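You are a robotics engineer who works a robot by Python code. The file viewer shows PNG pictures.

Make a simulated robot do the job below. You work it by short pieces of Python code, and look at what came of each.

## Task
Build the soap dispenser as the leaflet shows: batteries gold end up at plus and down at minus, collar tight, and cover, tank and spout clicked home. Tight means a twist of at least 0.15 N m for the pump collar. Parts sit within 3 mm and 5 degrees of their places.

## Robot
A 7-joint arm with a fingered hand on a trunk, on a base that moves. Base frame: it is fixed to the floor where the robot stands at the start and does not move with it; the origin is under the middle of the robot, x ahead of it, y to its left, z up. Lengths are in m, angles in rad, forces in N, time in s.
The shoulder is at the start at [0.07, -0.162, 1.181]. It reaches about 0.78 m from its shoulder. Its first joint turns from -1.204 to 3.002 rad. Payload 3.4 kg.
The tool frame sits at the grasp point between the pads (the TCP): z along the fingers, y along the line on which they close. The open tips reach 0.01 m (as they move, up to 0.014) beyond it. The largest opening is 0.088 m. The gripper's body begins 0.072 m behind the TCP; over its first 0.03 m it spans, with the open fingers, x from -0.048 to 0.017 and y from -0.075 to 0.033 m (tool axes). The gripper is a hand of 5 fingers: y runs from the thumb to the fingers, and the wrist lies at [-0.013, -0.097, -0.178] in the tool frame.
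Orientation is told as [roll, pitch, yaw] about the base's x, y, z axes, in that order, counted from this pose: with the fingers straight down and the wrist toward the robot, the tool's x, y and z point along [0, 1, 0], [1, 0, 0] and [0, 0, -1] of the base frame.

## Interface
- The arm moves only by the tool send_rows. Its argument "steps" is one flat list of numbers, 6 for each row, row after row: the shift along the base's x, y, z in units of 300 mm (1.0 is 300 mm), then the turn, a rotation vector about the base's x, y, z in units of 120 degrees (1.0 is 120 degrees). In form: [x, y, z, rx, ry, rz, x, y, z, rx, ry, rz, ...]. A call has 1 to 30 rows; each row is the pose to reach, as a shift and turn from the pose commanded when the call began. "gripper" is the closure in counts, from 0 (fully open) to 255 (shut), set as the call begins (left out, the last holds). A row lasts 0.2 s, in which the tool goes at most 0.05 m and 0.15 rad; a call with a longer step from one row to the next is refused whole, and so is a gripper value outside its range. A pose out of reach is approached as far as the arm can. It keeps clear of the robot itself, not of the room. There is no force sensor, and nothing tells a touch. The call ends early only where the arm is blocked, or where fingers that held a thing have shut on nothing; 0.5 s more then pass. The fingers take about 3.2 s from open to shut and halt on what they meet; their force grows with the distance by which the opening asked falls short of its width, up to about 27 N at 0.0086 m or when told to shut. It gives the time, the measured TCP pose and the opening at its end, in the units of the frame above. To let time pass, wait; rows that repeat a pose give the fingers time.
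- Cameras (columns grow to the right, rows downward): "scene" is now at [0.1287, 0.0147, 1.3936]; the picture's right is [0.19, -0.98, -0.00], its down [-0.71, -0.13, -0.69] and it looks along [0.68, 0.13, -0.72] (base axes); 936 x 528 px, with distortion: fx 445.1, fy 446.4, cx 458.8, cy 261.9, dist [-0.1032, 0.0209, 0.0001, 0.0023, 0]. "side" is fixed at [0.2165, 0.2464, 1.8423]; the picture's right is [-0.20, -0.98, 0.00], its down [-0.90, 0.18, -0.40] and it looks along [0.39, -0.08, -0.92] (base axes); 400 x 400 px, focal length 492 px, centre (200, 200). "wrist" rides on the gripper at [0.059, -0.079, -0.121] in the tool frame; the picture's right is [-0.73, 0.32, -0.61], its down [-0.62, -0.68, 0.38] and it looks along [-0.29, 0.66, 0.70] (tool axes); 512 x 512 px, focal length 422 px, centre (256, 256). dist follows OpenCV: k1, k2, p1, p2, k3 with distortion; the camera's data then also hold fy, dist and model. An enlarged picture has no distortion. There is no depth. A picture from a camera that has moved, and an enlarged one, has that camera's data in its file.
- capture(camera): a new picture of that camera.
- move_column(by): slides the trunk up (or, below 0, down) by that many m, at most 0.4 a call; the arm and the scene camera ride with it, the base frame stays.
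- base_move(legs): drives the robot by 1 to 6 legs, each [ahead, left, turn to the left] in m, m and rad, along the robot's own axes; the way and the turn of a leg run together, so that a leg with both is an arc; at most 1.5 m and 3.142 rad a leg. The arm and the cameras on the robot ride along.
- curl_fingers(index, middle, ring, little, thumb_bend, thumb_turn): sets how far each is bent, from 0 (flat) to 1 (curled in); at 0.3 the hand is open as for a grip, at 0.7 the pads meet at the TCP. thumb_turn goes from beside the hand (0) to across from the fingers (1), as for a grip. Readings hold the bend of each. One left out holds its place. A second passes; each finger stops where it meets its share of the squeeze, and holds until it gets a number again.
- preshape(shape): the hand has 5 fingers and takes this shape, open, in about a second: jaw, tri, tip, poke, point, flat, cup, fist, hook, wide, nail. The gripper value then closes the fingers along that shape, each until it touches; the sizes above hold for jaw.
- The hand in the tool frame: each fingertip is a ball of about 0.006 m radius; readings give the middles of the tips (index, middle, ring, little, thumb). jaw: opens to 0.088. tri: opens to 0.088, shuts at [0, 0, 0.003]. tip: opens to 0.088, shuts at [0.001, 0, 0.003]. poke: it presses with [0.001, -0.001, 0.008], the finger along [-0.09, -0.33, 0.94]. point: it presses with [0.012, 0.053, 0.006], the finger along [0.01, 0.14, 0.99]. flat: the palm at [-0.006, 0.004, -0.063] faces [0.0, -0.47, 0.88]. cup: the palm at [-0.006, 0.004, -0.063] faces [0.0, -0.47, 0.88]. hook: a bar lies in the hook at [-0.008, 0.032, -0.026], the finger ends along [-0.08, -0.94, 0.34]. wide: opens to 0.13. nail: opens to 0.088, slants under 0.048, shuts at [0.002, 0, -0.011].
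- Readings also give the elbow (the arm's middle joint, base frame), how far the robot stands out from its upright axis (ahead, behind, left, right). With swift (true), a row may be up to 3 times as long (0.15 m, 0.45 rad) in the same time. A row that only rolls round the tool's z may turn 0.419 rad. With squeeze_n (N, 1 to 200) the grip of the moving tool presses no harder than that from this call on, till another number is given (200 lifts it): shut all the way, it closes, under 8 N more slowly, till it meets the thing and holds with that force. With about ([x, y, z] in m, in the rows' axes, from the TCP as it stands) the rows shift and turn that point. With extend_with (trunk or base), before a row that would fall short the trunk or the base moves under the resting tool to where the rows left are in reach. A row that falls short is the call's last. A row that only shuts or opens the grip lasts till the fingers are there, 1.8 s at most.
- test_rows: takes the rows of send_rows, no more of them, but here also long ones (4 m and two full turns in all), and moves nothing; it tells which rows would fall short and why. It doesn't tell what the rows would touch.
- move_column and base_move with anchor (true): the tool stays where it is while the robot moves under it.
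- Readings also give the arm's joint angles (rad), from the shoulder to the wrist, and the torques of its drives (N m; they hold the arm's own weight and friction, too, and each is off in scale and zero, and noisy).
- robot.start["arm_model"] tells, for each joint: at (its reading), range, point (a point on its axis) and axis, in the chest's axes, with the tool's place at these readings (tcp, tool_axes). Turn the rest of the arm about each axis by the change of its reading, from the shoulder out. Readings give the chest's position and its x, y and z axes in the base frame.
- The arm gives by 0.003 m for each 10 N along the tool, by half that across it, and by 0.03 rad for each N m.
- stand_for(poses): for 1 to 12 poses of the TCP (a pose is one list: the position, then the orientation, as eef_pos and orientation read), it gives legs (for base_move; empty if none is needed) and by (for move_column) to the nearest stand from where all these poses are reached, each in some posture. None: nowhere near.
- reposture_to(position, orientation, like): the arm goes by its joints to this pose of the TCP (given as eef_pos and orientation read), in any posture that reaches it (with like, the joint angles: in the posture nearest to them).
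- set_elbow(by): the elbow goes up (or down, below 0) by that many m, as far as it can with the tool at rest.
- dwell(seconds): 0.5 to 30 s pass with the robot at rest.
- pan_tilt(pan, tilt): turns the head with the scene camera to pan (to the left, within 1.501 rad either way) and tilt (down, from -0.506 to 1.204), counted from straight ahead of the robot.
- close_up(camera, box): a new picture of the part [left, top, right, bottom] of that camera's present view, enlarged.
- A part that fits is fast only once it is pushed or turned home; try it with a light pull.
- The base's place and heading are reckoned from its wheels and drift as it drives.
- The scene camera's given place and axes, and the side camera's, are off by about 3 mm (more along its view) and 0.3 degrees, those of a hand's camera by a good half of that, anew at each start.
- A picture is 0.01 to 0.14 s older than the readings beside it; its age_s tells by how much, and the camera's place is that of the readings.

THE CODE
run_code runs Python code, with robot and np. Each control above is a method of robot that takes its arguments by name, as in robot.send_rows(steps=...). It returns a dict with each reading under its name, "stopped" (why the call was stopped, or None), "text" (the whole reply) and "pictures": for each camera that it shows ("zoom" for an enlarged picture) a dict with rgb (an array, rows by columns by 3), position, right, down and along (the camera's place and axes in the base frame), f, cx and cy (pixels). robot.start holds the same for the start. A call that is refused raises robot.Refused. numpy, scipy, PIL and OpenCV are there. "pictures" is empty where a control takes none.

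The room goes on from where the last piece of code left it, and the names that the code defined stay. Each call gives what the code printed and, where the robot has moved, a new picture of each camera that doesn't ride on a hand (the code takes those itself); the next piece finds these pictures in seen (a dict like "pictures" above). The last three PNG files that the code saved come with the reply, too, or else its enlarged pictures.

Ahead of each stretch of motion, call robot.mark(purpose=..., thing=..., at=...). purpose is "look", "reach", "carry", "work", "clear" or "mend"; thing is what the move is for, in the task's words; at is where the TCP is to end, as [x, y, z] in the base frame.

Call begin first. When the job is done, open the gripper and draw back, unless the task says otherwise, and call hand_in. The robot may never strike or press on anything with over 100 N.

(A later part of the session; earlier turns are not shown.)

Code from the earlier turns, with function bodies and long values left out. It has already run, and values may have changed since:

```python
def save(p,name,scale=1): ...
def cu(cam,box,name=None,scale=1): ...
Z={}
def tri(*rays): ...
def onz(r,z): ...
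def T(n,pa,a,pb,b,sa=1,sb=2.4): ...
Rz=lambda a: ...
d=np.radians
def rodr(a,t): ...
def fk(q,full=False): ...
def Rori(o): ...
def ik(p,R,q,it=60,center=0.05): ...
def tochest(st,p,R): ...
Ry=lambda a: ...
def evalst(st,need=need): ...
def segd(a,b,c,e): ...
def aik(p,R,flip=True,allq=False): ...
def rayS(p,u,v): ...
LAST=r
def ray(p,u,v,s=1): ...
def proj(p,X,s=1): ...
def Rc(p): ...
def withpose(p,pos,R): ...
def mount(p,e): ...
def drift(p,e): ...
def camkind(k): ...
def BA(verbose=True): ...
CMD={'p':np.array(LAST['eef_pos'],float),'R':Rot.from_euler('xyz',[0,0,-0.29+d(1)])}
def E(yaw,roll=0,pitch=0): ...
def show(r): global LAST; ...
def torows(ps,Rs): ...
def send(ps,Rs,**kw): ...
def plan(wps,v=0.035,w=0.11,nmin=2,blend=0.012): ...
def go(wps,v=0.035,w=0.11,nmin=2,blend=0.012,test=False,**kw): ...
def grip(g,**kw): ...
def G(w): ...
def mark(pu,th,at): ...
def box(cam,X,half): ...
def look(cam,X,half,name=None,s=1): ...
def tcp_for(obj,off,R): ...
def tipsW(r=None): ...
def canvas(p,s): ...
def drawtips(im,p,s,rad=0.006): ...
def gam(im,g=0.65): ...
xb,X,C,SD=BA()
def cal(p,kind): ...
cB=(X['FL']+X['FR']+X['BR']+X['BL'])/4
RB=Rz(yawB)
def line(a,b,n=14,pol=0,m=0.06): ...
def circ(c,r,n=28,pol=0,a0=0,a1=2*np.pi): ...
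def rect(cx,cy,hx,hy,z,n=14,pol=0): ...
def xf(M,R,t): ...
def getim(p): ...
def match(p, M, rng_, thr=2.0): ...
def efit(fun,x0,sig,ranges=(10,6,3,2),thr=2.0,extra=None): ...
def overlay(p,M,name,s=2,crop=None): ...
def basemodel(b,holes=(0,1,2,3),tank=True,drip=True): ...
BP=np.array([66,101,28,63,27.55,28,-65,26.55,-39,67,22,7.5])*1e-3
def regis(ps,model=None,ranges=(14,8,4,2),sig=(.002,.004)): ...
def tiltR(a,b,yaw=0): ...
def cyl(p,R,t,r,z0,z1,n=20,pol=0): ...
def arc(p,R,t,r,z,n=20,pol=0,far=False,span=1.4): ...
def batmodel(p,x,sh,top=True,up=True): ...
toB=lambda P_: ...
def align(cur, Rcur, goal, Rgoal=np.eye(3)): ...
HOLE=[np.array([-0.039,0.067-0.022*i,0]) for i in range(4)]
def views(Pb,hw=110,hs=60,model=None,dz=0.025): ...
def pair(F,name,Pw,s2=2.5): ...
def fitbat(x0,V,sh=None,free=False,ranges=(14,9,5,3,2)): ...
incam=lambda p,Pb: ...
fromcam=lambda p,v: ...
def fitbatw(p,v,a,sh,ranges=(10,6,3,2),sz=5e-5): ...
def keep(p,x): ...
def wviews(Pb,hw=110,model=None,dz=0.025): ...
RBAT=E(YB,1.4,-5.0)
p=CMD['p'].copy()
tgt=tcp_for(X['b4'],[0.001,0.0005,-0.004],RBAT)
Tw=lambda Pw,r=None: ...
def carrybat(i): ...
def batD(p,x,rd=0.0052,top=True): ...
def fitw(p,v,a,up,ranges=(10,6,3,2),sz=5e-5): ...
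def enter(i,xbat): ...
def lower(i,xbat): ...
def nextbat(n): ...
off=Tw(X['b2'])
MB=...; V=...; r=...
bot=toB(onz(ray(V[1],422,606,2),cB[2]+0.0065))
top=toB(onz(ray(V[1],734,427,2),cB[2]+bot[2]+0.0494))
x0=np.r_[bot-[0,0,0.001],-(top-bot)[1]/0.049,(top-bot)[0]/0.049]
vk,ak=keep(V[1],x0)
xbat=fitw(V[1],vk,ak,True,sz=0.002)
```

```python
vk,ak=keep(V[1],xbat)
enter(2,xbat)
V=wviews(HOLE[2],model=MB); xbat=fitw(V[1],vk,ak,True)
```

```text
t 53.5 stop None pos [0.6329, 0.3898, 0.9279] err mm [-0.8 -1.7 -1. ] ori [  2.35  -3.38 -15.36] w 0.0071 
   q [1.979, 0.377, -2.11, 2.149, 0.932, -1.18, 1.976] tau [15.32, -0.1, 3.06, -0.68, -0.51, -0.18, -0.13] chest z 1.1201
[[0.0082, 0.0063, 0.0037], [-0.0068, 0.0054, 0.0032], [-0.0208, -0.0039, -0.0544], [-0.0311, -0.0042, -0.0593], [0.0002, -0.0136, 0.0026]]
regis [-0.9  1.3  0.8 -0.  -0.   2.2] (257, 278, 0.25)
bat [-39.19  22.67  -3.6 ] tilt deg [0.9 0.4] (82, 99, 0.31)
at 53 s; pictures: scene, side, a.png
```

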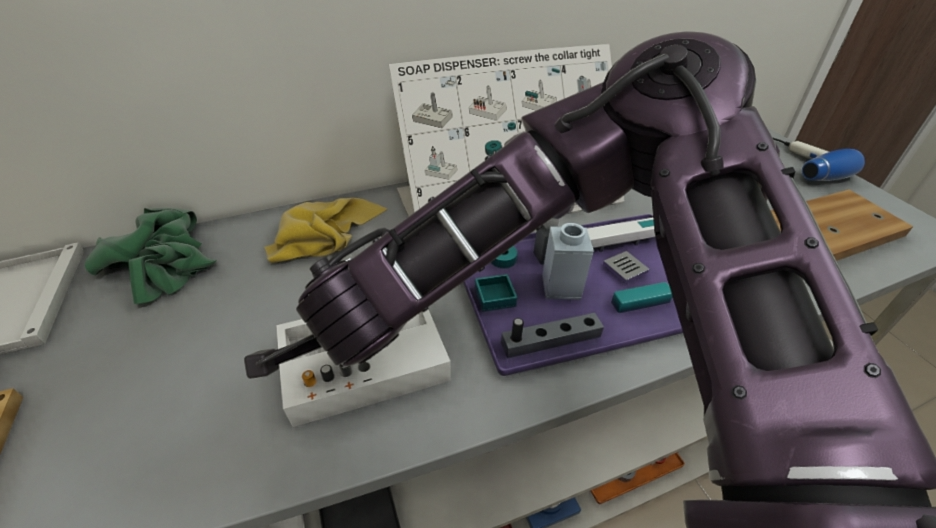

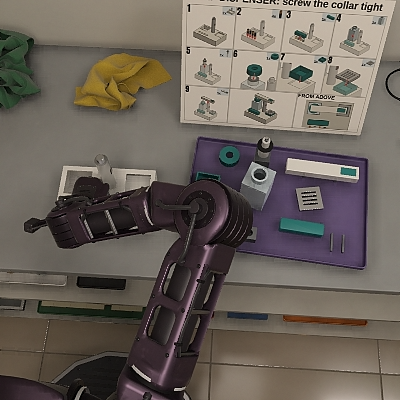

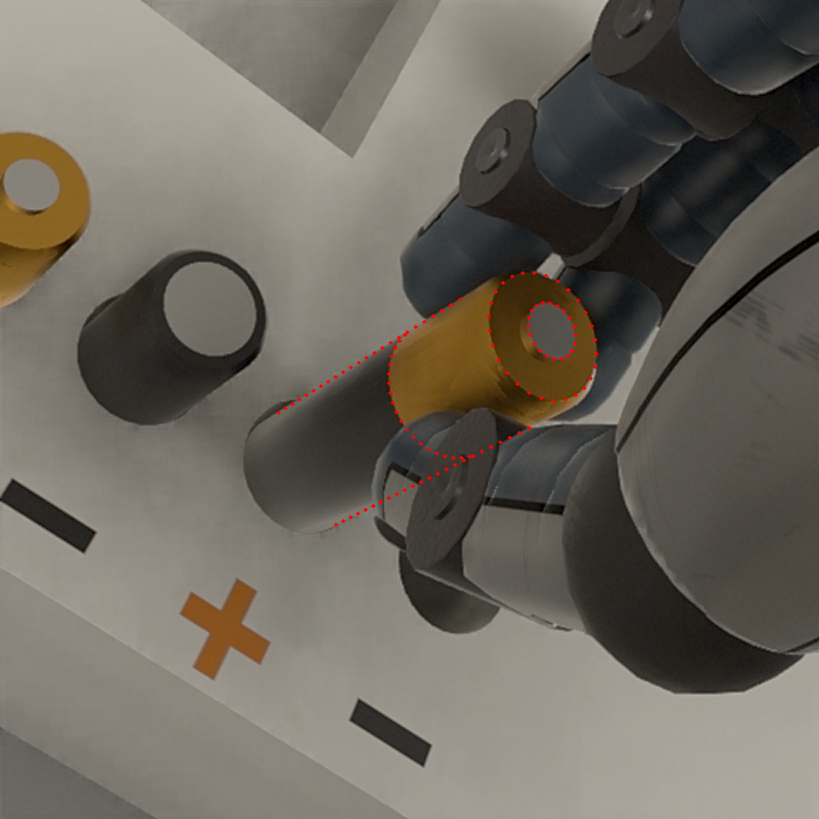

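```python
vk,ak=keep(V[1],xbat)
def lower(i,xbat):
    t2=align(xbat[:3],tiltR(*xbat[3:5]),HOLE[i]+[0,0,-0.0315]); mark('carry','battery',t2[0]); r=go([t2],v=0.008); print(r['fingertips'])
lower(2,xbat)
V=wviews(HOLE[2],model=MB,dz=0.01); xbat=fitw(V[1],vk,ak,True)
assert LAST['stopped'] is None and xbat[2]<-0.027 and np.linalg.norm((xbat[:3]+tiltR(*xbat[3:5])[:,2]*0.05-HOLE[2])[:2])<0.002
r=nextbat('b1')
look('scene',X['h2']+[0,0,0.01],60,'c.png',1)
off=Tw(X['b1'])
assert r['stopped'] is None and abs(off[0])<0.003 and abs(off[1])<0.005
r=grip(255,squeeze_n=7); print(r['fingertips'])
assert r['fingertips'][0][1]-r['fingertips'][4][1]>0.016
p=CMD['p'].copy(); tgt=np.array([0.6392,0.4345,0.9405])+RB@(HOLE[3]-HOLE[0]+[0.003,0.001,0])
mark('carry','battery',tgt)
r=go([p+[0,0,0.07],tgt+[-0.03,-0.07,0.03],tgt+[0,0,0.022],tgt],v=0.028); print(r['fingertips'])
MB=basemodel(BP,holes=(3,))
V=views(HOLE[3],model=MB); save(V[1],'a.png',2); save(V[2],'b.png',1.5)
```

```text
t 55.0 stop None pos [0.6332, 0.3922, 0.9025] err mm [-0.7 -0.3  1.5] ori [  1.95  -3.61 -15.3 ] w 0.008 
   q [1.92, 0.346, -2.15, 2.129, 0.85, -1.183, 2.026] tau [14.31, 0.27, 1.98, -0.38, -0.13, 0.0, -0.16] chest z 1.1217
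[[0.0082, 0.0063, 0.0037], [-0.0085, 0.0049, 0.0034], [-0.0204, -0.0032, -0.0543], [-0.0302, -0.0053, -0.058], [0.0002, -0.0136, 0.0026]]
regis [-1.   1.6  1.4  2.1  1.1  1.4] (188, 206, 0.24)
bat [-39.21  23.45 -29.79] tilt deg [-0.1  1.5] (68, 72, 0.26)
t 56.5 stop None pos [0.6348, 0.3926, 0.901] err mm [ 0.9  0.1 -0. ] ori [  1.89  -3.61 -15.18] w 0.0405 
   q [1.918, 0.344, -2.15, 2.128, 0.848, -1.185, 2.028] tau [13.83, -0.15, 2.13, -0.09, -0.34, -0.31, -0.03] chest z 1.1204
time: 57.3
eef_pos: [0.6329, 0.3891, 0.9342]
orientation: [0.028, -0.079, -0.266]
gripper_width: 0.0284
shape: tri
bend: [0.57, 0.58, 0.96, 0.97, 0.57, 1.0]
fingertips: [[0.007, 0.0199, 0.0028], [-0.0077, 0.0196, 0.0032], [-0.0208, -0.0062, -0.0481], [-0.0302, -0.0067, -0.0536], [0.0, -0.0207, 0.0017]]
joint angles: [1.991, 0.374, -2.107, 2.159, 0.925, -1.203, 1.981]
joint torques: [15.37, 0.21, 2.87, -0.51, -0.51, -0.24, -0.1]
elbow: [0.4433, 0.1869, 1.2303]
joints allow a turn about the tool's z of: [1.92, -1.047]
trunk travel left (down, up): [-0.607, 0.333]
robot x, y, heading: [0.1816, 0.5259, -0.29]
stands out: [0.519, 0.261, 0.261, 0.32]
chest position: [0.1823, 0.5238, 1.1204]
chest axes: [[0.9587, -0.2843, -0.0003], [0.2843, 0.9587, 0.0012], [0.0, -0.0013, 1.0]]
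head pan, tilt: [-0.328, 0.719]
stopped in row 3: the held thing left the tool; the commanded pose is now the measured one
t 57.3 stop stopped in row 3: the held thing left the tool; the commanded pose is now the measured one pos [0.6329, 0.3891, 0.9342] err mm [0. 0. 0.] ori [  1.6   -4.53 -15.24] w 0.0284 
   q [1.991, 0.374, -2.107, 2.159, 0.925, -1.203, 1.981] tau [15.37, 0.21, 2.87, -0.51, -0.51, -0.24, -0.1] chest z 1.1204
b1 in tool [-220.3605  -13.62     22.9841]
Traceback (most recent call last):
  File "code37", line 11, in <module>
    assert r['stopped'] is None and abs(off[0])<0.003 and abs(off[1])<0.005
           ^^^^^^^^^^^^^^^^^^^^^^^^^^^^^^^^^^^^^^^^^^^^^^^^^^^^^^^^^^^^^^^^
AssertionError
at 57 s; pictures: scene, side, a.png, c.png
```

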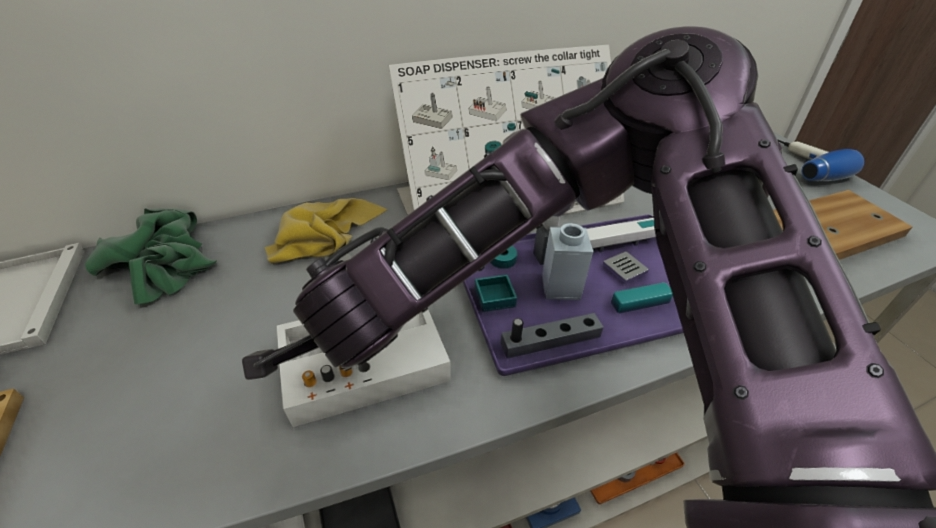

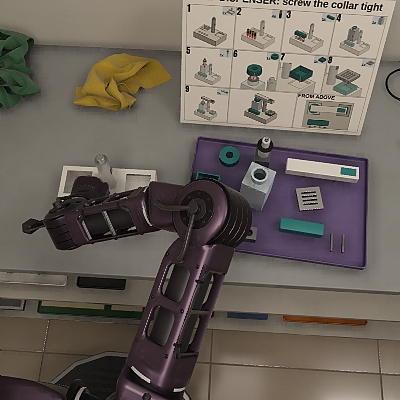

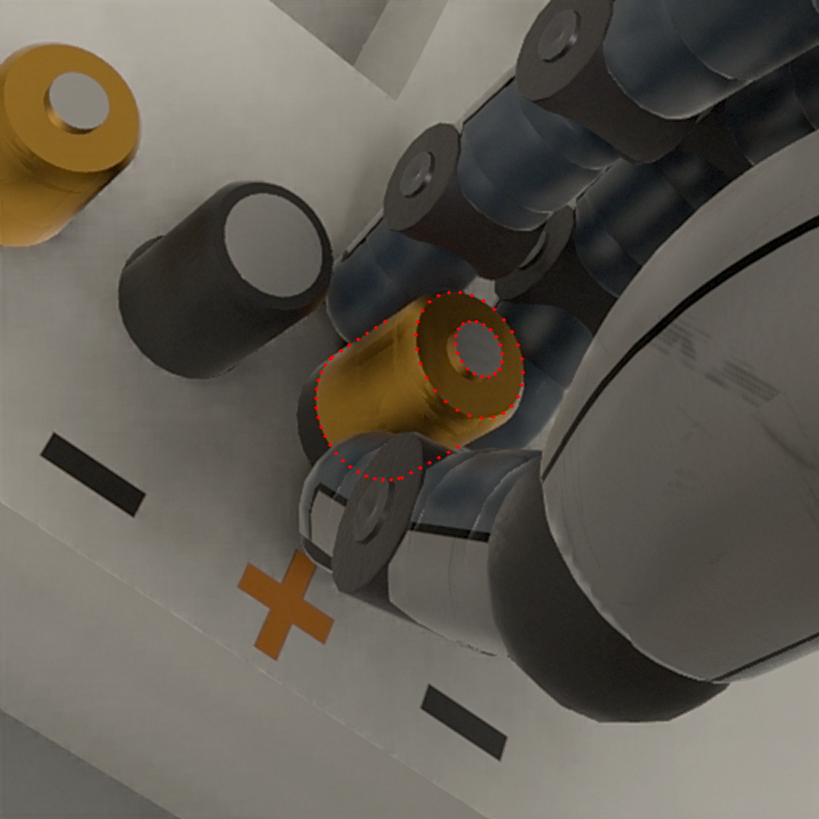

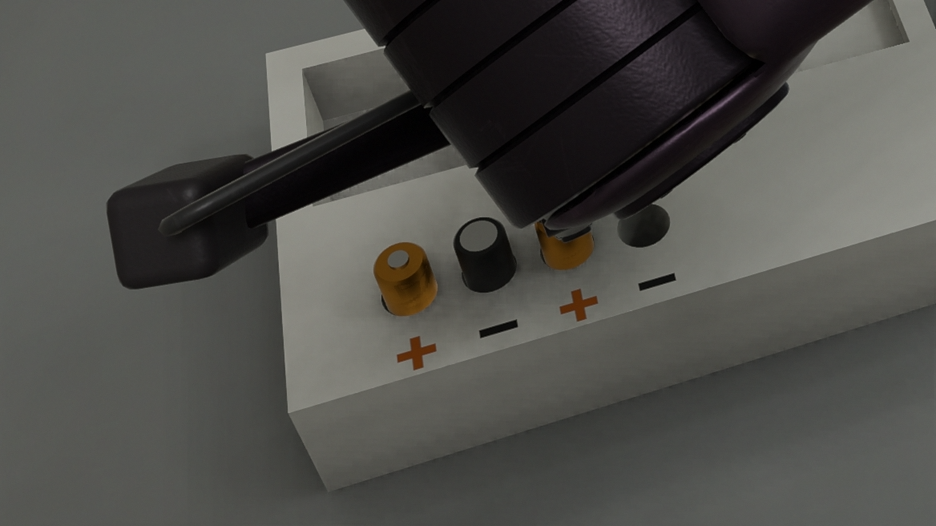

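```python
p=CMD['p'].copy()
tgt=tcp_for(X['b1'],[0.0005,0.0015,-0.003],RBAT)
mark('reach','battery',tgt)
r=go([(p+[-0.01,-0.03,0.02],RBAT),tgt+[0,0,0.05],tgt],v=0.03)
look('scene',X['h2']+[0,0,0.01],60,'c.png',1)
off=Tw(X['b1']); print(off*1e3)
assert r['stopped'] is None and abs(off[0])<0.003 and abs(off[1])<0.005 and -0.007<off[2]<-0.002
r=grip(255,squeeze_n=7); print(r['fingertips'])
assert r['fingertips'][0][1]-r['fingertips'][4][1]>0.016
p=CMD['p'].copy(); tgt=np.array([0.6392,0.4345,0.9415])+RB@(HOLE[3]-HOLE[0]+[0.003,0.001,0])
mark('carry','battery',tgt)
r=go([p+[0,0,0.07],tgt+[-0.03,-0.07,0.03],tgt+[0,0,0.022],tgt],v=0.028); print(r['fingertips'])
MB=basemodel(BP,holes=(3,))
V=views(HOLE[3],model=MB); save(V[1],'a.png',2); save(V[2],'b.png',1.5)
```

```text
t 60.0 stop None pos [0.5602, 0.1797, 0.9019] err mm [-2.8 -0.4  1. ] ori [  1.32  -5.1  -15.24] w 0.0296 
   q [1.869, 1.21, -2.129, 2.272, 0.726, -0.984, 1.36] tau [10.45, -1.15, 3.12, 0.4, -0.58, 0.17, 0.0] chest z 1.1204
[ 1.5572  3.9976 -1.7882]
Traceback (most recent call last):
  File "code38", line 8, in <module>
    assert r['stopped'] is None and abs(off[0])<0.003 and abs(off[1])<0.005 and -0.007<off[2]<-0.002
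           ^^^^^^^^^^^^^^^^^^^^^^^^^^^^^^^^^^^^^^^^^^^^^^^^^^^^^^^^^^^^^^^^^^^^^^^^^^^^^^^^^^^^^^^^^
AssertionError
at 60 s; pictures: scene, side, c.png
```

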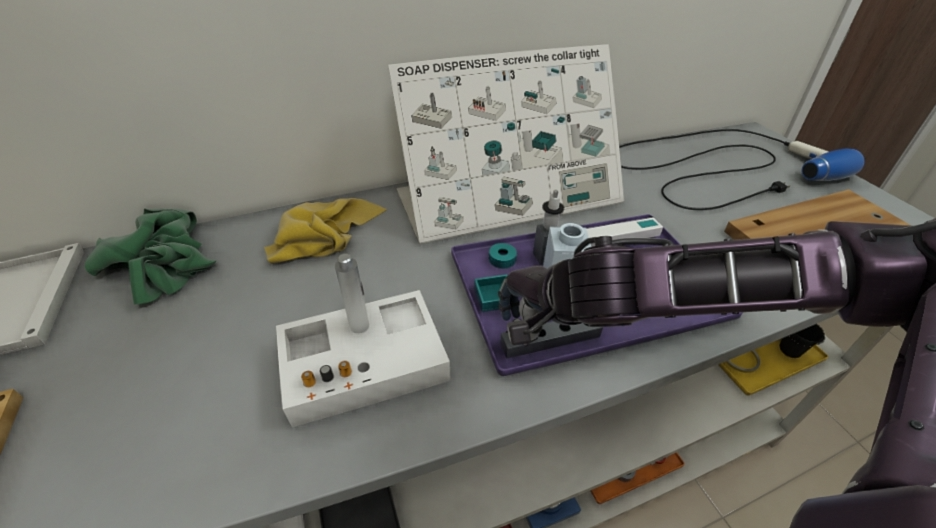

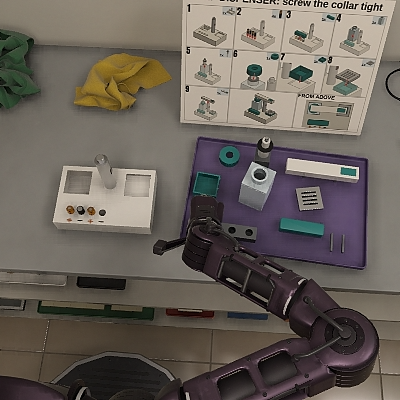

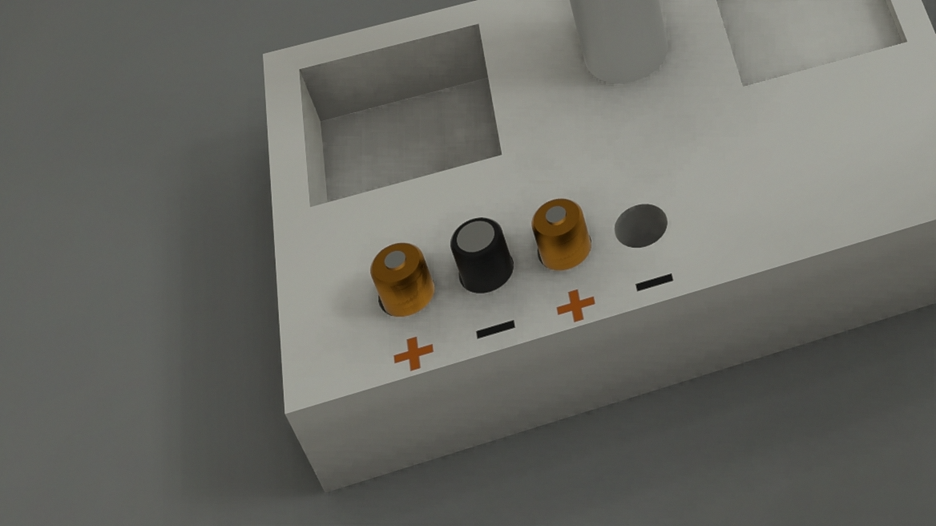

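```python
t=CMD['p']+[0.0025,0,-0.001]
mark('reach','battery',t)
r=send([t,t],[RBAT,RBAT],gripper=255,squeeze_n=7); print(r['fingertips'])
if r['fingertips'][0][1]-r['fingertips'][4][1]>0.023: r=grip(255); print(r['fingertips'])
assert 0.023>r['fingertips'][0][1]-r['fingertips'][4][1]>0.016
zpick=LAST['eef_pos'][2]
p=CMD['p'].copy(); tgt=np.array([0.6392,0.4345,0.9415])+RB@(HOLE[3]-HOLE[0]+[0.003,0.001,0])
mark('carry','battery',tgt)
r=go([p+[0,0,0.07],tgt+[-0.03,-0.07,0.03],tgt+[0,0,0.022],tgt],v=0.028); print(r['fingertips'])
MB=basemodel(BP,holes=(3,))
V=views(HOLE[3],model=MB); save(V[1],'a.png',2); save(V[2],'b.png',1.5)
```

```text
t 60.9 stop None pos [0.5656, 0.1816, 0.8998] err mm [ 0.1  1.5 -0.1] ori [  1.32  -5.1  -15.24] w 0.0103 
   q [1.862, 1.199, -2.128, 2.264, 0.723, -0.979, 1.365] tau [11.1, -1.65, 3.36, 0.34, -0.46, 0.11, -0.07] chest z 1.1203
[[0.0071, 0.0107, 0.0033], [-0.0083, 0.0118, 0.0031], [-0.0213, -0.0058, -0.047], [-0.0312, -0.0076, -0.0524], [-0.0005, -0.0118, 0.0029]]
t 64.2 stop None pos [0.6237, 0.3712, 0.9427] err mm [-1.5  0.2  1.2] ori [  1.32  -5.1  -15.24] w 0.0049 
   q [2.009, 0.449, -2.105, 2.211, 0.915, -1.211, 1.95] tau [16.02, -0.46, 2.95, -0.39, -0.48, -0.33, -0.04] chest z 1.121
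[[0.0084, 0.0082, 0.0037], [-0.007, 0.009, 0.0026], [-0.0214, -0.0036, -0.0554], [-0.0309, -0.005, -0.0594], [0.0003, -0.0105, 0.0024]]
regis [-1.6  1.1 -0.4  1.7 -1.3  2.2] (217, 234, 0.18)
regis [ 0.1  1.1  1.6  0.4 -0.8  1. ] (165, 176, 0.18)
at 64 s; pictures: scene, side, a.png, b.png
```

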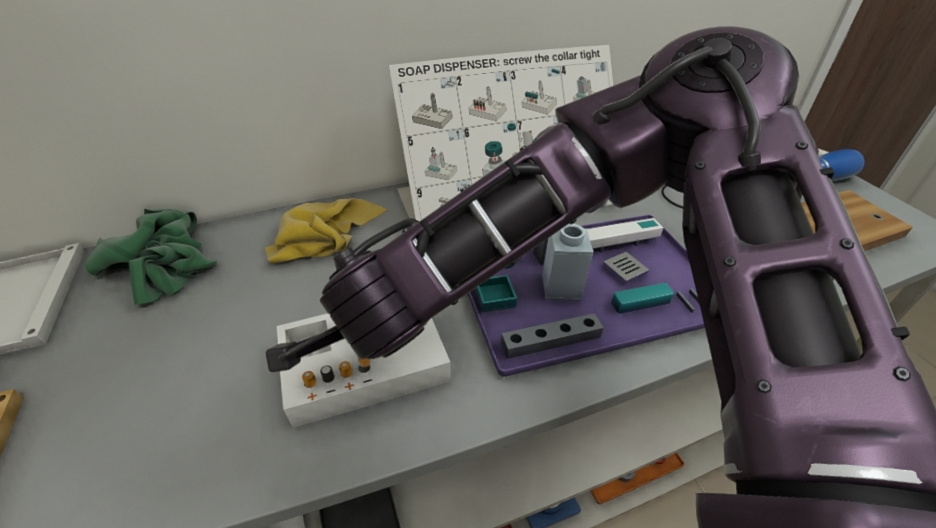

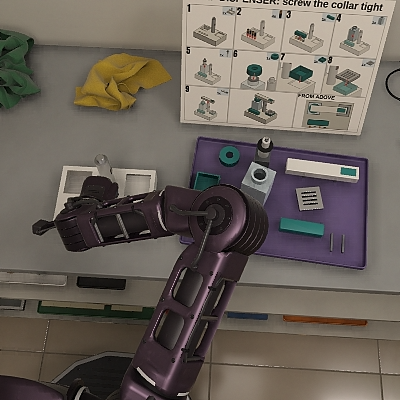

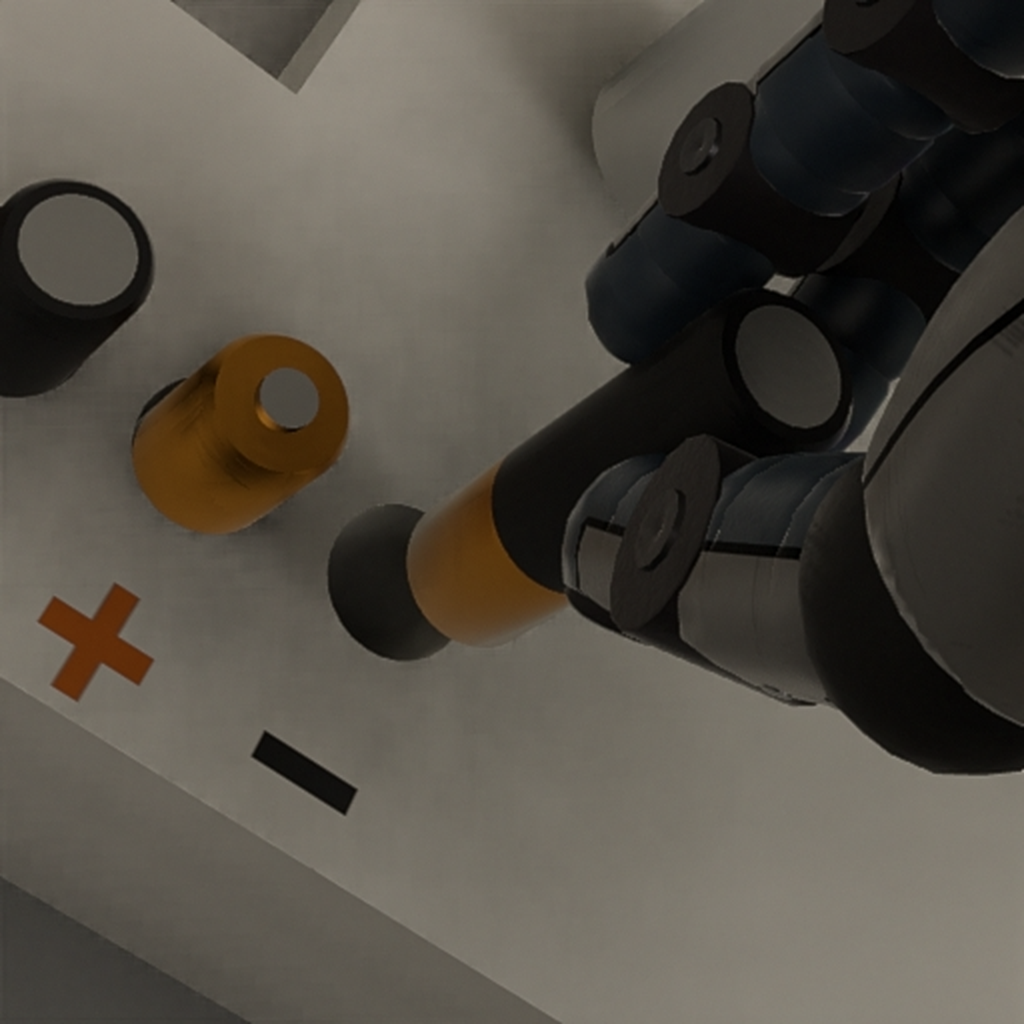

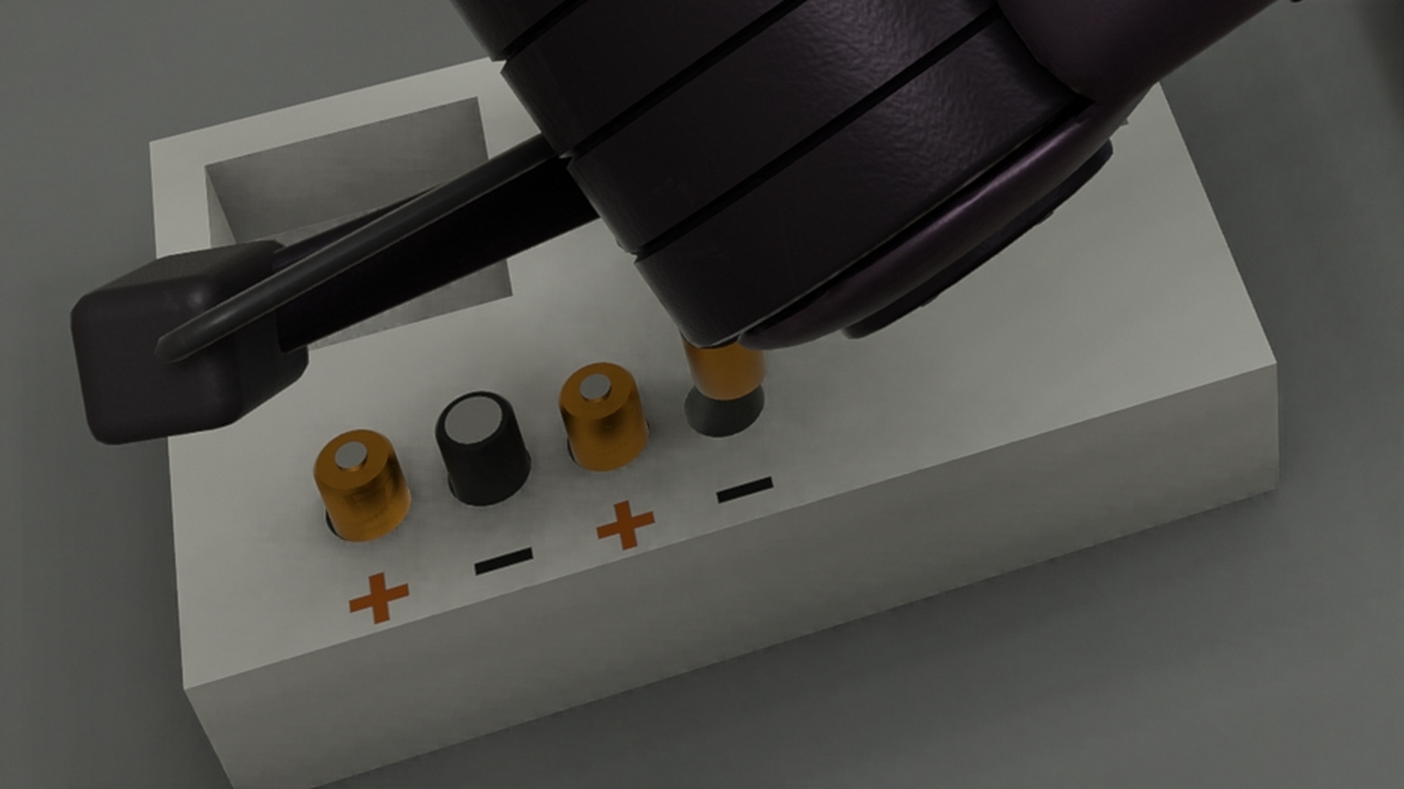

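```python
bot=toB(tri(ray(V[1],478,567,2),ray(V[2],728,368,1.5))[0]); top=toB(onz(ray(V[1],789,367,2),cB[2]+bot[2]+0.048)); print(bot,top)
x0=np.r_[bot-[0,0,0.00235],-(top-bot)[1]/0.048,(top-bot)[0]/0.048,0.0051]
for useS in (0,1):
    fun=lambda x:[(V[1],batD(V[1],x,x[5])),(V[2],batD(V[2],x,x[5],False))][:1+useS]
    x,sd,st_=efit(fun,x0,[.003]*3+[.08]*2+[.00005],ranges=(8,5,3,2),thr=1.2); print(x*1e3,sd*1e3,st_)
pair(fun(x),'b.png',cB+RB@x[:3])
assert st_[0]>90
xbat=x[:5].copy(); vk,ak=keep(V[1],xbat)
enter(3,xbat)
V=wviews(HOLE[3],model=MB); xbat=fitw(V[1],vk,ak,False)
```

```text
[-0.0402 -0.0013  0.012 ] [-0.039  -0.0003  0.06  ]
[-40.427   -1.426    9.252  -19.7996  36.8827   5.0858] [0.2044 0.1244 0.4204 2.0692 3.4144 0.0312] (91, 107, 0.3)
[-40.2073  -1.545    8.8223 -18.0704  39.8661   5.1068] [0.1303 0.0705 0.2223 1.5183 1.7424 0.0252] (113, 128, 0.31)
t 65.6 stop None pos [0.6238, 0.3741, 0.9289] err mm [-1.2  1.3  0.3] ori [  2.64  -6.99 -15.36] w 0.0033 
   q [1.958, 0.445, -2.119, 2.232, 0.81, -1.239, 2.018] tau [14.9, -0.34, 2.93, -0.4, -0.68, -0.35, -0.04] chest z 1.121
[[0.0068, 0.0088, 0.0042], [-0.007, 0.009, 0.0026], [-0.0214, -0.0036, -0.0554], [-0.0309, -0.005, -0.0594], [0.0014, -0.0111, 0.003]]
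regis [-1.3  2.1  1.4  0.7  0.8  2.1] (212, 235, 0.21)
bat [-38.65   1.41  -4.46] tilt deg [-0.7 -1.6] (74, 83, 0.32)
at 66 s; pictures: scene, side, b.png, a.png
```

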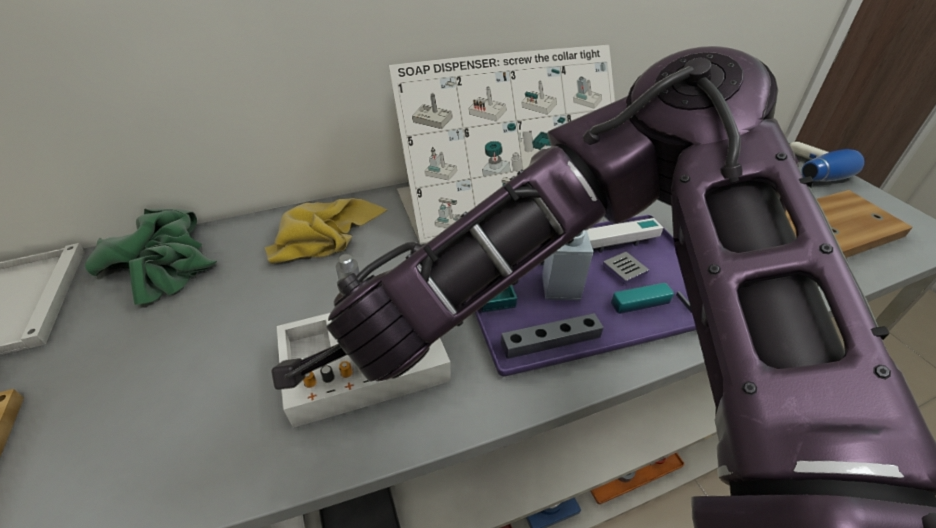

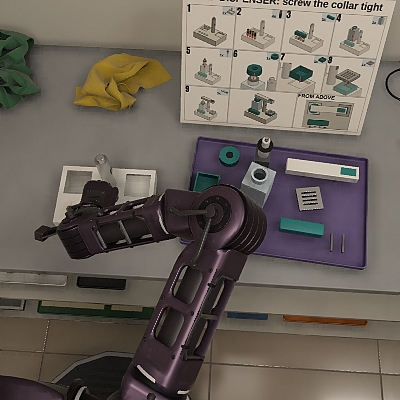

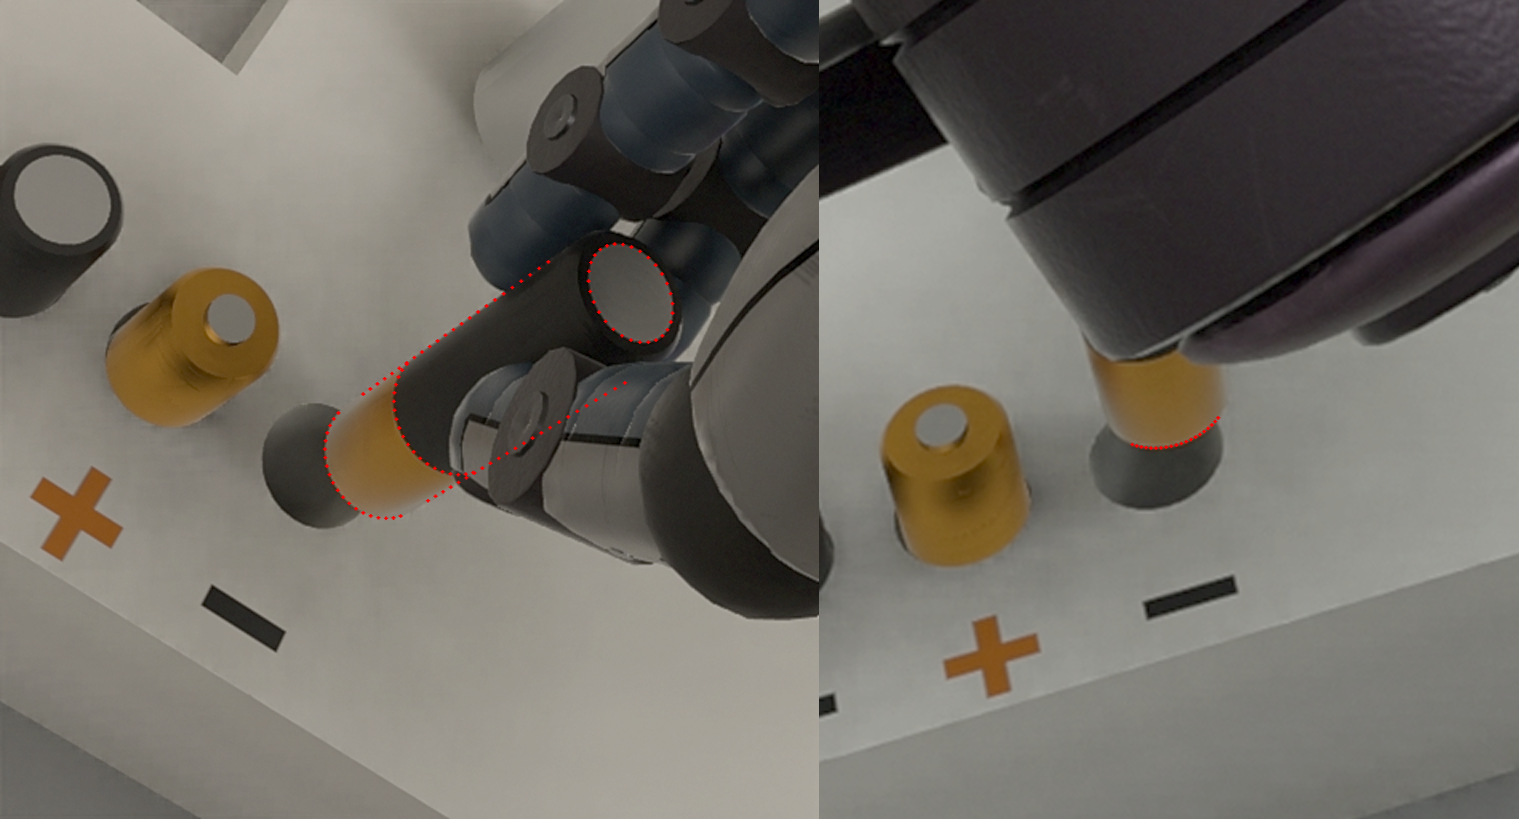

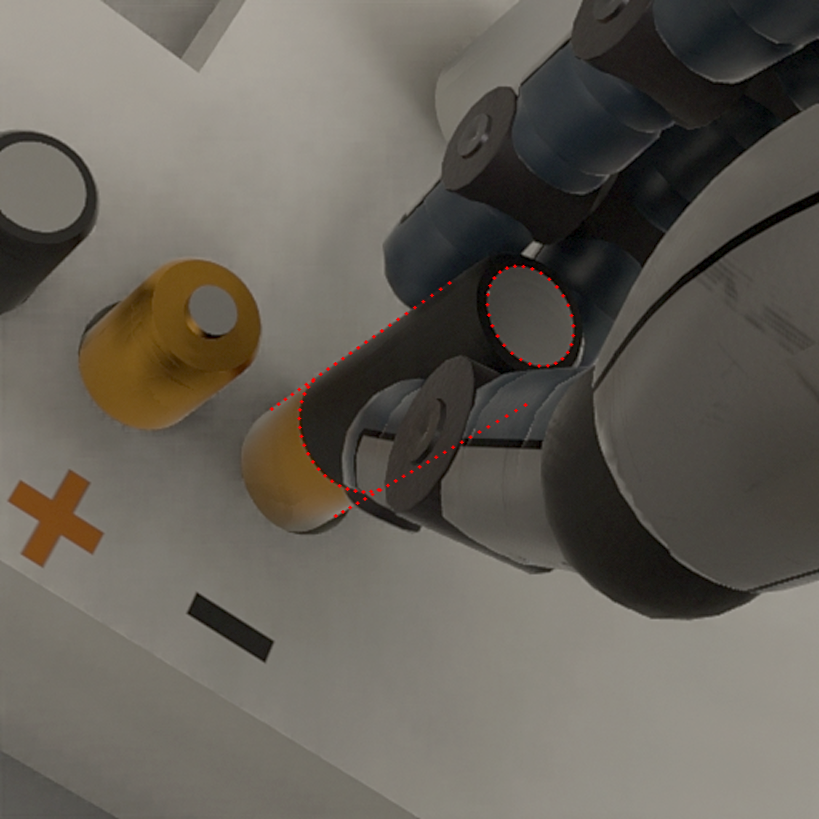

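```python
vk,ak=keep(V[1],xbat)
t2=align(xbat[:3],tiltR(*xbat[3:5]),HOLE[3]+[0,0,-0.0295]); mark('carry','battery',t2[0]); r=go([t2],v=0.008); print(r['fingertips'])
V=wviews(HOLE[3],model=MB,dz=0.01); xbat=fitw(V[1],vk,ak,False)
from scipy.spatial import ConvexHull
def fib(n):
    i=np.arange(n)+0.5; ph=np.arccos(1-2*i/n); th=np.pi*(1+5**0.5)*i; return np.c_[np.cos(th)*np.sin(ph),np.sin(th)*np.sin(ph),np.cos(ph)]
def rbox(p,R,t,h,rho,n=14,sel=None):
    # silhouette lines of a rounded box; origin at the middle of its bottom face
    c=R.T@(p['position']-t); ctr=np.array([0,0,h[2]]); hi=np.array(h)-rho; L=[]; S=[]
    for ax in range(3):
        i,j=[k for k in range(3) if k!=ax]
        for si in(-1,1):
            for sj in(-1,1):
                e=ctr.copy(); e[i]+=si*hi[i]; e[j]+=sj*hi[j]; v=c-e
                if (sel is None and (si*v[i]>0)!=(sj*v[j]>0)) or (sel is not None and (ax,si,sj) in sel):
                    nn=np.zeros(3); nn[i]=si*abs(v[j]); nn[j]=sj*abs(v[i]); nn/=np.linalg.norm(nn)
                    a=e+rho*nn; b=a.copy(); a[ax]-=hi[ax]; b[ax]+=hi[ax]; L.append(line(a,b,n*(2 if h[ax]>0.035 else 1))); S.append((ax,si,sj))
    return xf(np.vstack(L),R,t),S
ks=['s_right','t_right','n_tray','n2','w2']
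x0=np.array([0.5187,-0.0337,0.8505,d(-21.3),0.013,0.047,0.0105,0.003])
sel={k:rbox(C[k],Rz(x0[3]),x0[:3],x0[4:7],x0[7])[1] for k in ks}
fun=lambda x:[(C[k],rbox(C[k],Rz(x[3]),x[:3],x[4:7],x[7],sel=sel[k])[0]) for k in ks]
xc,sd,st_=efit(fun,x0,[.003]*3+[.03]+[.002]*4,ranges=(10,6,3,2)); print(xc*1e3,np.degrees(xc[3]),sd*1e3,st_)
F=fun(xc); overlay(*F[0],'b.png',3,(600,600,1450,1250)); overlay(*F[2],'c.png',3,(1850,550,2800,1100))
```

```text
t 67.1 stop None pos [0.6247, 0.3718, 0.9036] err mm [-1.   0.3 -0.1] ori [  3.27  -5.5  -15.41] w 0.0038 
   q [1.892, 0.45, -2.136, 2.206, 0.759, -1.216, 2.023] tau [15.08, -0.1, 2.84, -0.23, -0.64, -0.47, -0.04] chest z 1.121
[[0.0068, 0.0088, 0.0042], [-0.007, 0.009, 0.0026], [-0.0214, -0.0036, -0.0554], [-0.0309, -0.005, -0.0594], [0.0002, -0.0115, 0.0036]]
regis [-1.3  0.6  0.6  2.6 -2.1  1.8] (187, 205, 0.23)
bat [-38.66   0.   -29.23] tilt deg [-0.2 -0.2] (39, 43, 0.27)
[ 518.1752  -34.1467  847.2441 -379.9492   13.1807   46.1381   12.9965    4.7794] -21.769487098606966 [0.0404 0.0419 0.1336 1.2175 0.096  0.0647 0.115  0.3165] (463, 491, 0.34)
at 67 s; pictures: scene, side, a.png, b.png, c.png
```

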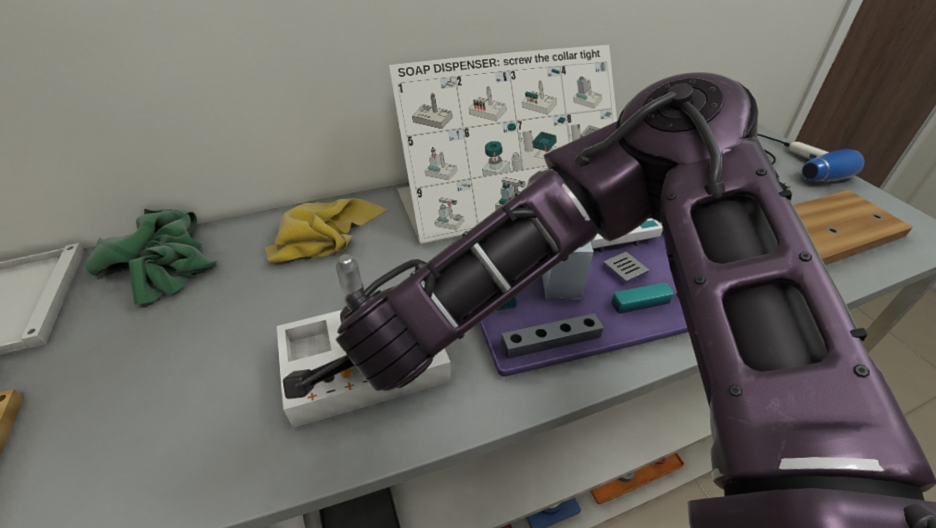

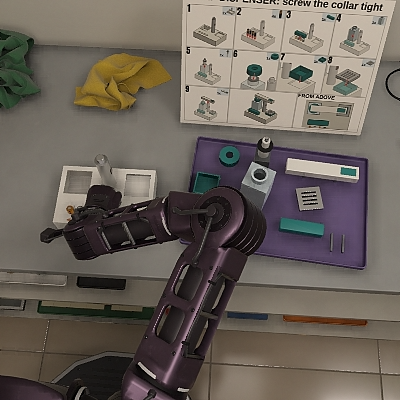

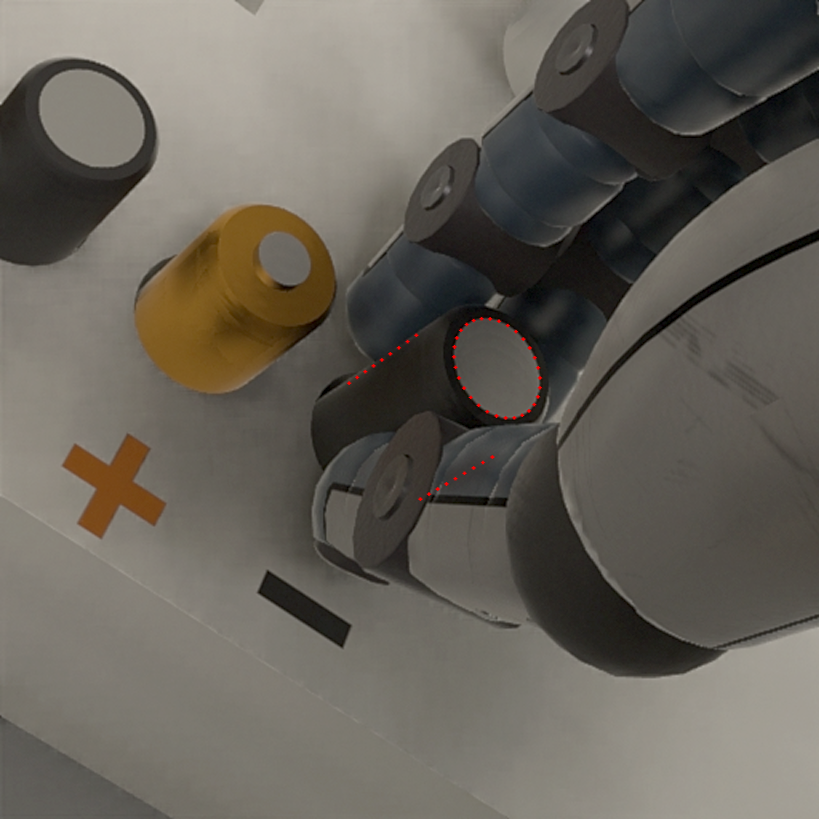

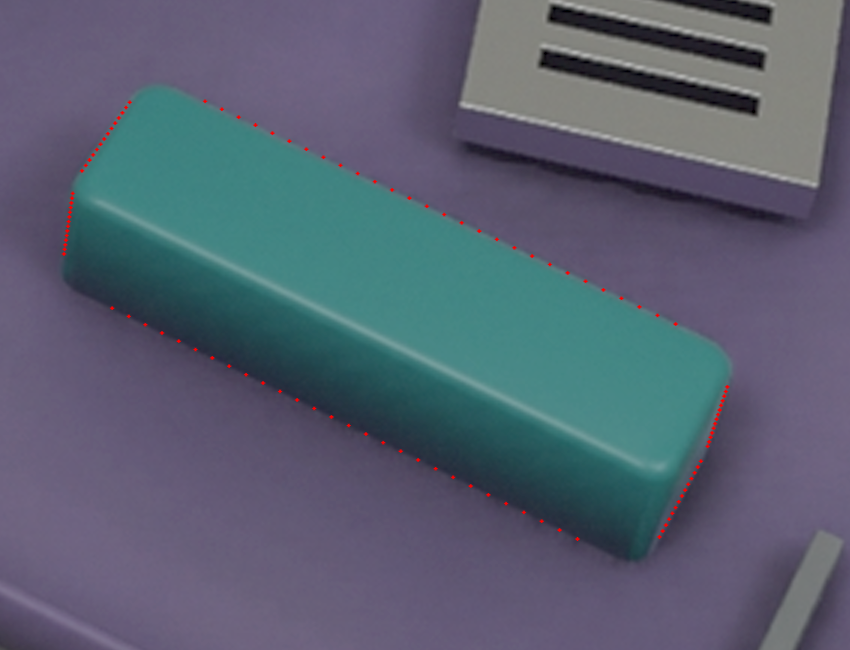

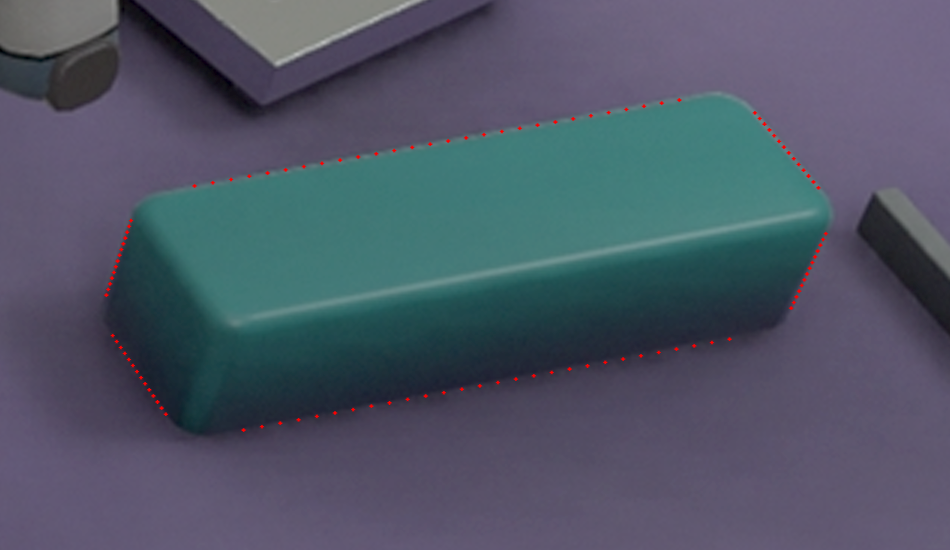

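```python
def rbox(p,R,t,h,rho,n=14,sel=None,sharp=True):
    c=R.T@(p['position']-t); ctr=np.array([0,0,h[2]]); L=[]; S=[]
    for ax in range(3):
        i,j=[k for k in range(3) if k!=ax]
        for si in(-1,1):
            for sj in(-1,1):
                ro=0 if (sharp and j==2 and sj==-1) else rho
                e=ctr.copy(); e[i]+=si*(h[i]-ro); e[j]+=sj*(h[j]-ro); v=c-e
                if (sel is None and (si*v[i]>0)!=(sj*v[j]>0)) or (sel is not None and (ax,si,sj) in sel):
                    nn=np.zeros(3); nn[i]=si*abs(v[j]); nn[j]=sj*abs(v[i]); nn/=np.linalg.norm(nn)
                    a=e+ro*nn; b=a.copy(); a[ax]-=h[ax]-rho; b[ax]+=h[ax]-rho; L.append(line(a,b,n*(2 if ax==1 else 1))); S.append((ax,si,sj))
    return xf(np.vstack(L),R,t),S
x0=np.array([0.5182,-0.0341,0.850,d(-21.7),0.013,0.046,0.011,0.004])
sel={k:rbox(C[k],Rz(x0[3]),x0[:3],x0[4:7],x0[7])[1] for k in ks}
fun=lambda x:[(C[k],rbox(C[k],Rz(x[3]),x[:3],x[4:7],x[7],sel=sel[k])[0]) for k in ks]
xc,sd,st_=efit(fun,x0,[.003]*3+[.03]+[.002]*4,ranges=(6,3,2)); print(xc*1e3,np.degrees(xc[3]),st_)
p=CMD['p'].copy()
mark('clear','battery',p+[0,0,0.05]); r=grip(G(0.038))
RC=E(-21.7,0,-1.0); tgt=tcp_for([xc[0],xc[1],0.867],[0,0,0],RC)
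mark('reach','cover',tgt)
wps=[p+[0,0,0.045],(p+[-0.035,-0.07,0.05],E(-16,1,-3)),([0.508,0.08,0.945],RC),tgt+[0,0,0.05],tgt+[0,0,0.022]]
go(wps,test=True)
r=go(wps,v=0.032); print(r['fingertips'])
Z['w6']=robot.capture(camera='wrist')['pictures']['wrist']; save(Z['w6'],'a.png',2)
Z['n6']=look('scene',tgt,60,'b.png',1.5)
nb=cal(look('scene',X['h2']+[0,0,0.01],60,'c.png',1),'n')
```

```text
[ 518.1625  -34.159   850.4051 -379.0249   13.0756   46.0546   11.3514    4.357 ] -21.716528282554044 (459, 487, 0.31)
t 68.6 stop None pos [0.6249, 0.372, 0.9035] err mm [-0.8  0.5 -0.2] ori [  3.27  -5.61 -15.3 ] w 0.0386 
   q [1.89, 0.449, -2.136, 2.206, 0.757, -1.22, 2.025] tau [15.83, 0.12, 2.97, -0.15, -0.54, -0.23, -0.09] chest z 1.121
16 every row is in reach
fingertips at the last pose, as now bent (base frame): [[0.543, -0.036, 0.887], [0.538, -0.049, 0.887], [0.504, -0.051, 0.937], [0.499, -0.06, 0.942], [0.493, -0.024, 0.887]]
t 73.2 stop None pos [0.5179, -0.0341, 0.8924] err mm [-0.3  0.1  3.4] ori [  0.17  -0.97 -21.6 ] w 0.0386 
   q [1.937, 1.475, -2.154, 1.695, 1.304, -0.728, 0.447] tau [8.8, -3.45, 3.6, -0.1, -0.07, 0.54, -0.13] chest z 1.1211
[[0.0071, 0.0255, 0.0035], [-0.0069, 0.0248, 0.0029], [-0.0212, -0.0062, -0.0469], [-0.0313, -0.0069, -0.0511], [0.0003, -0.0256, 0.0024]]
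at 73 s; pictures: scene, side, a.png, b.png, c.png
```

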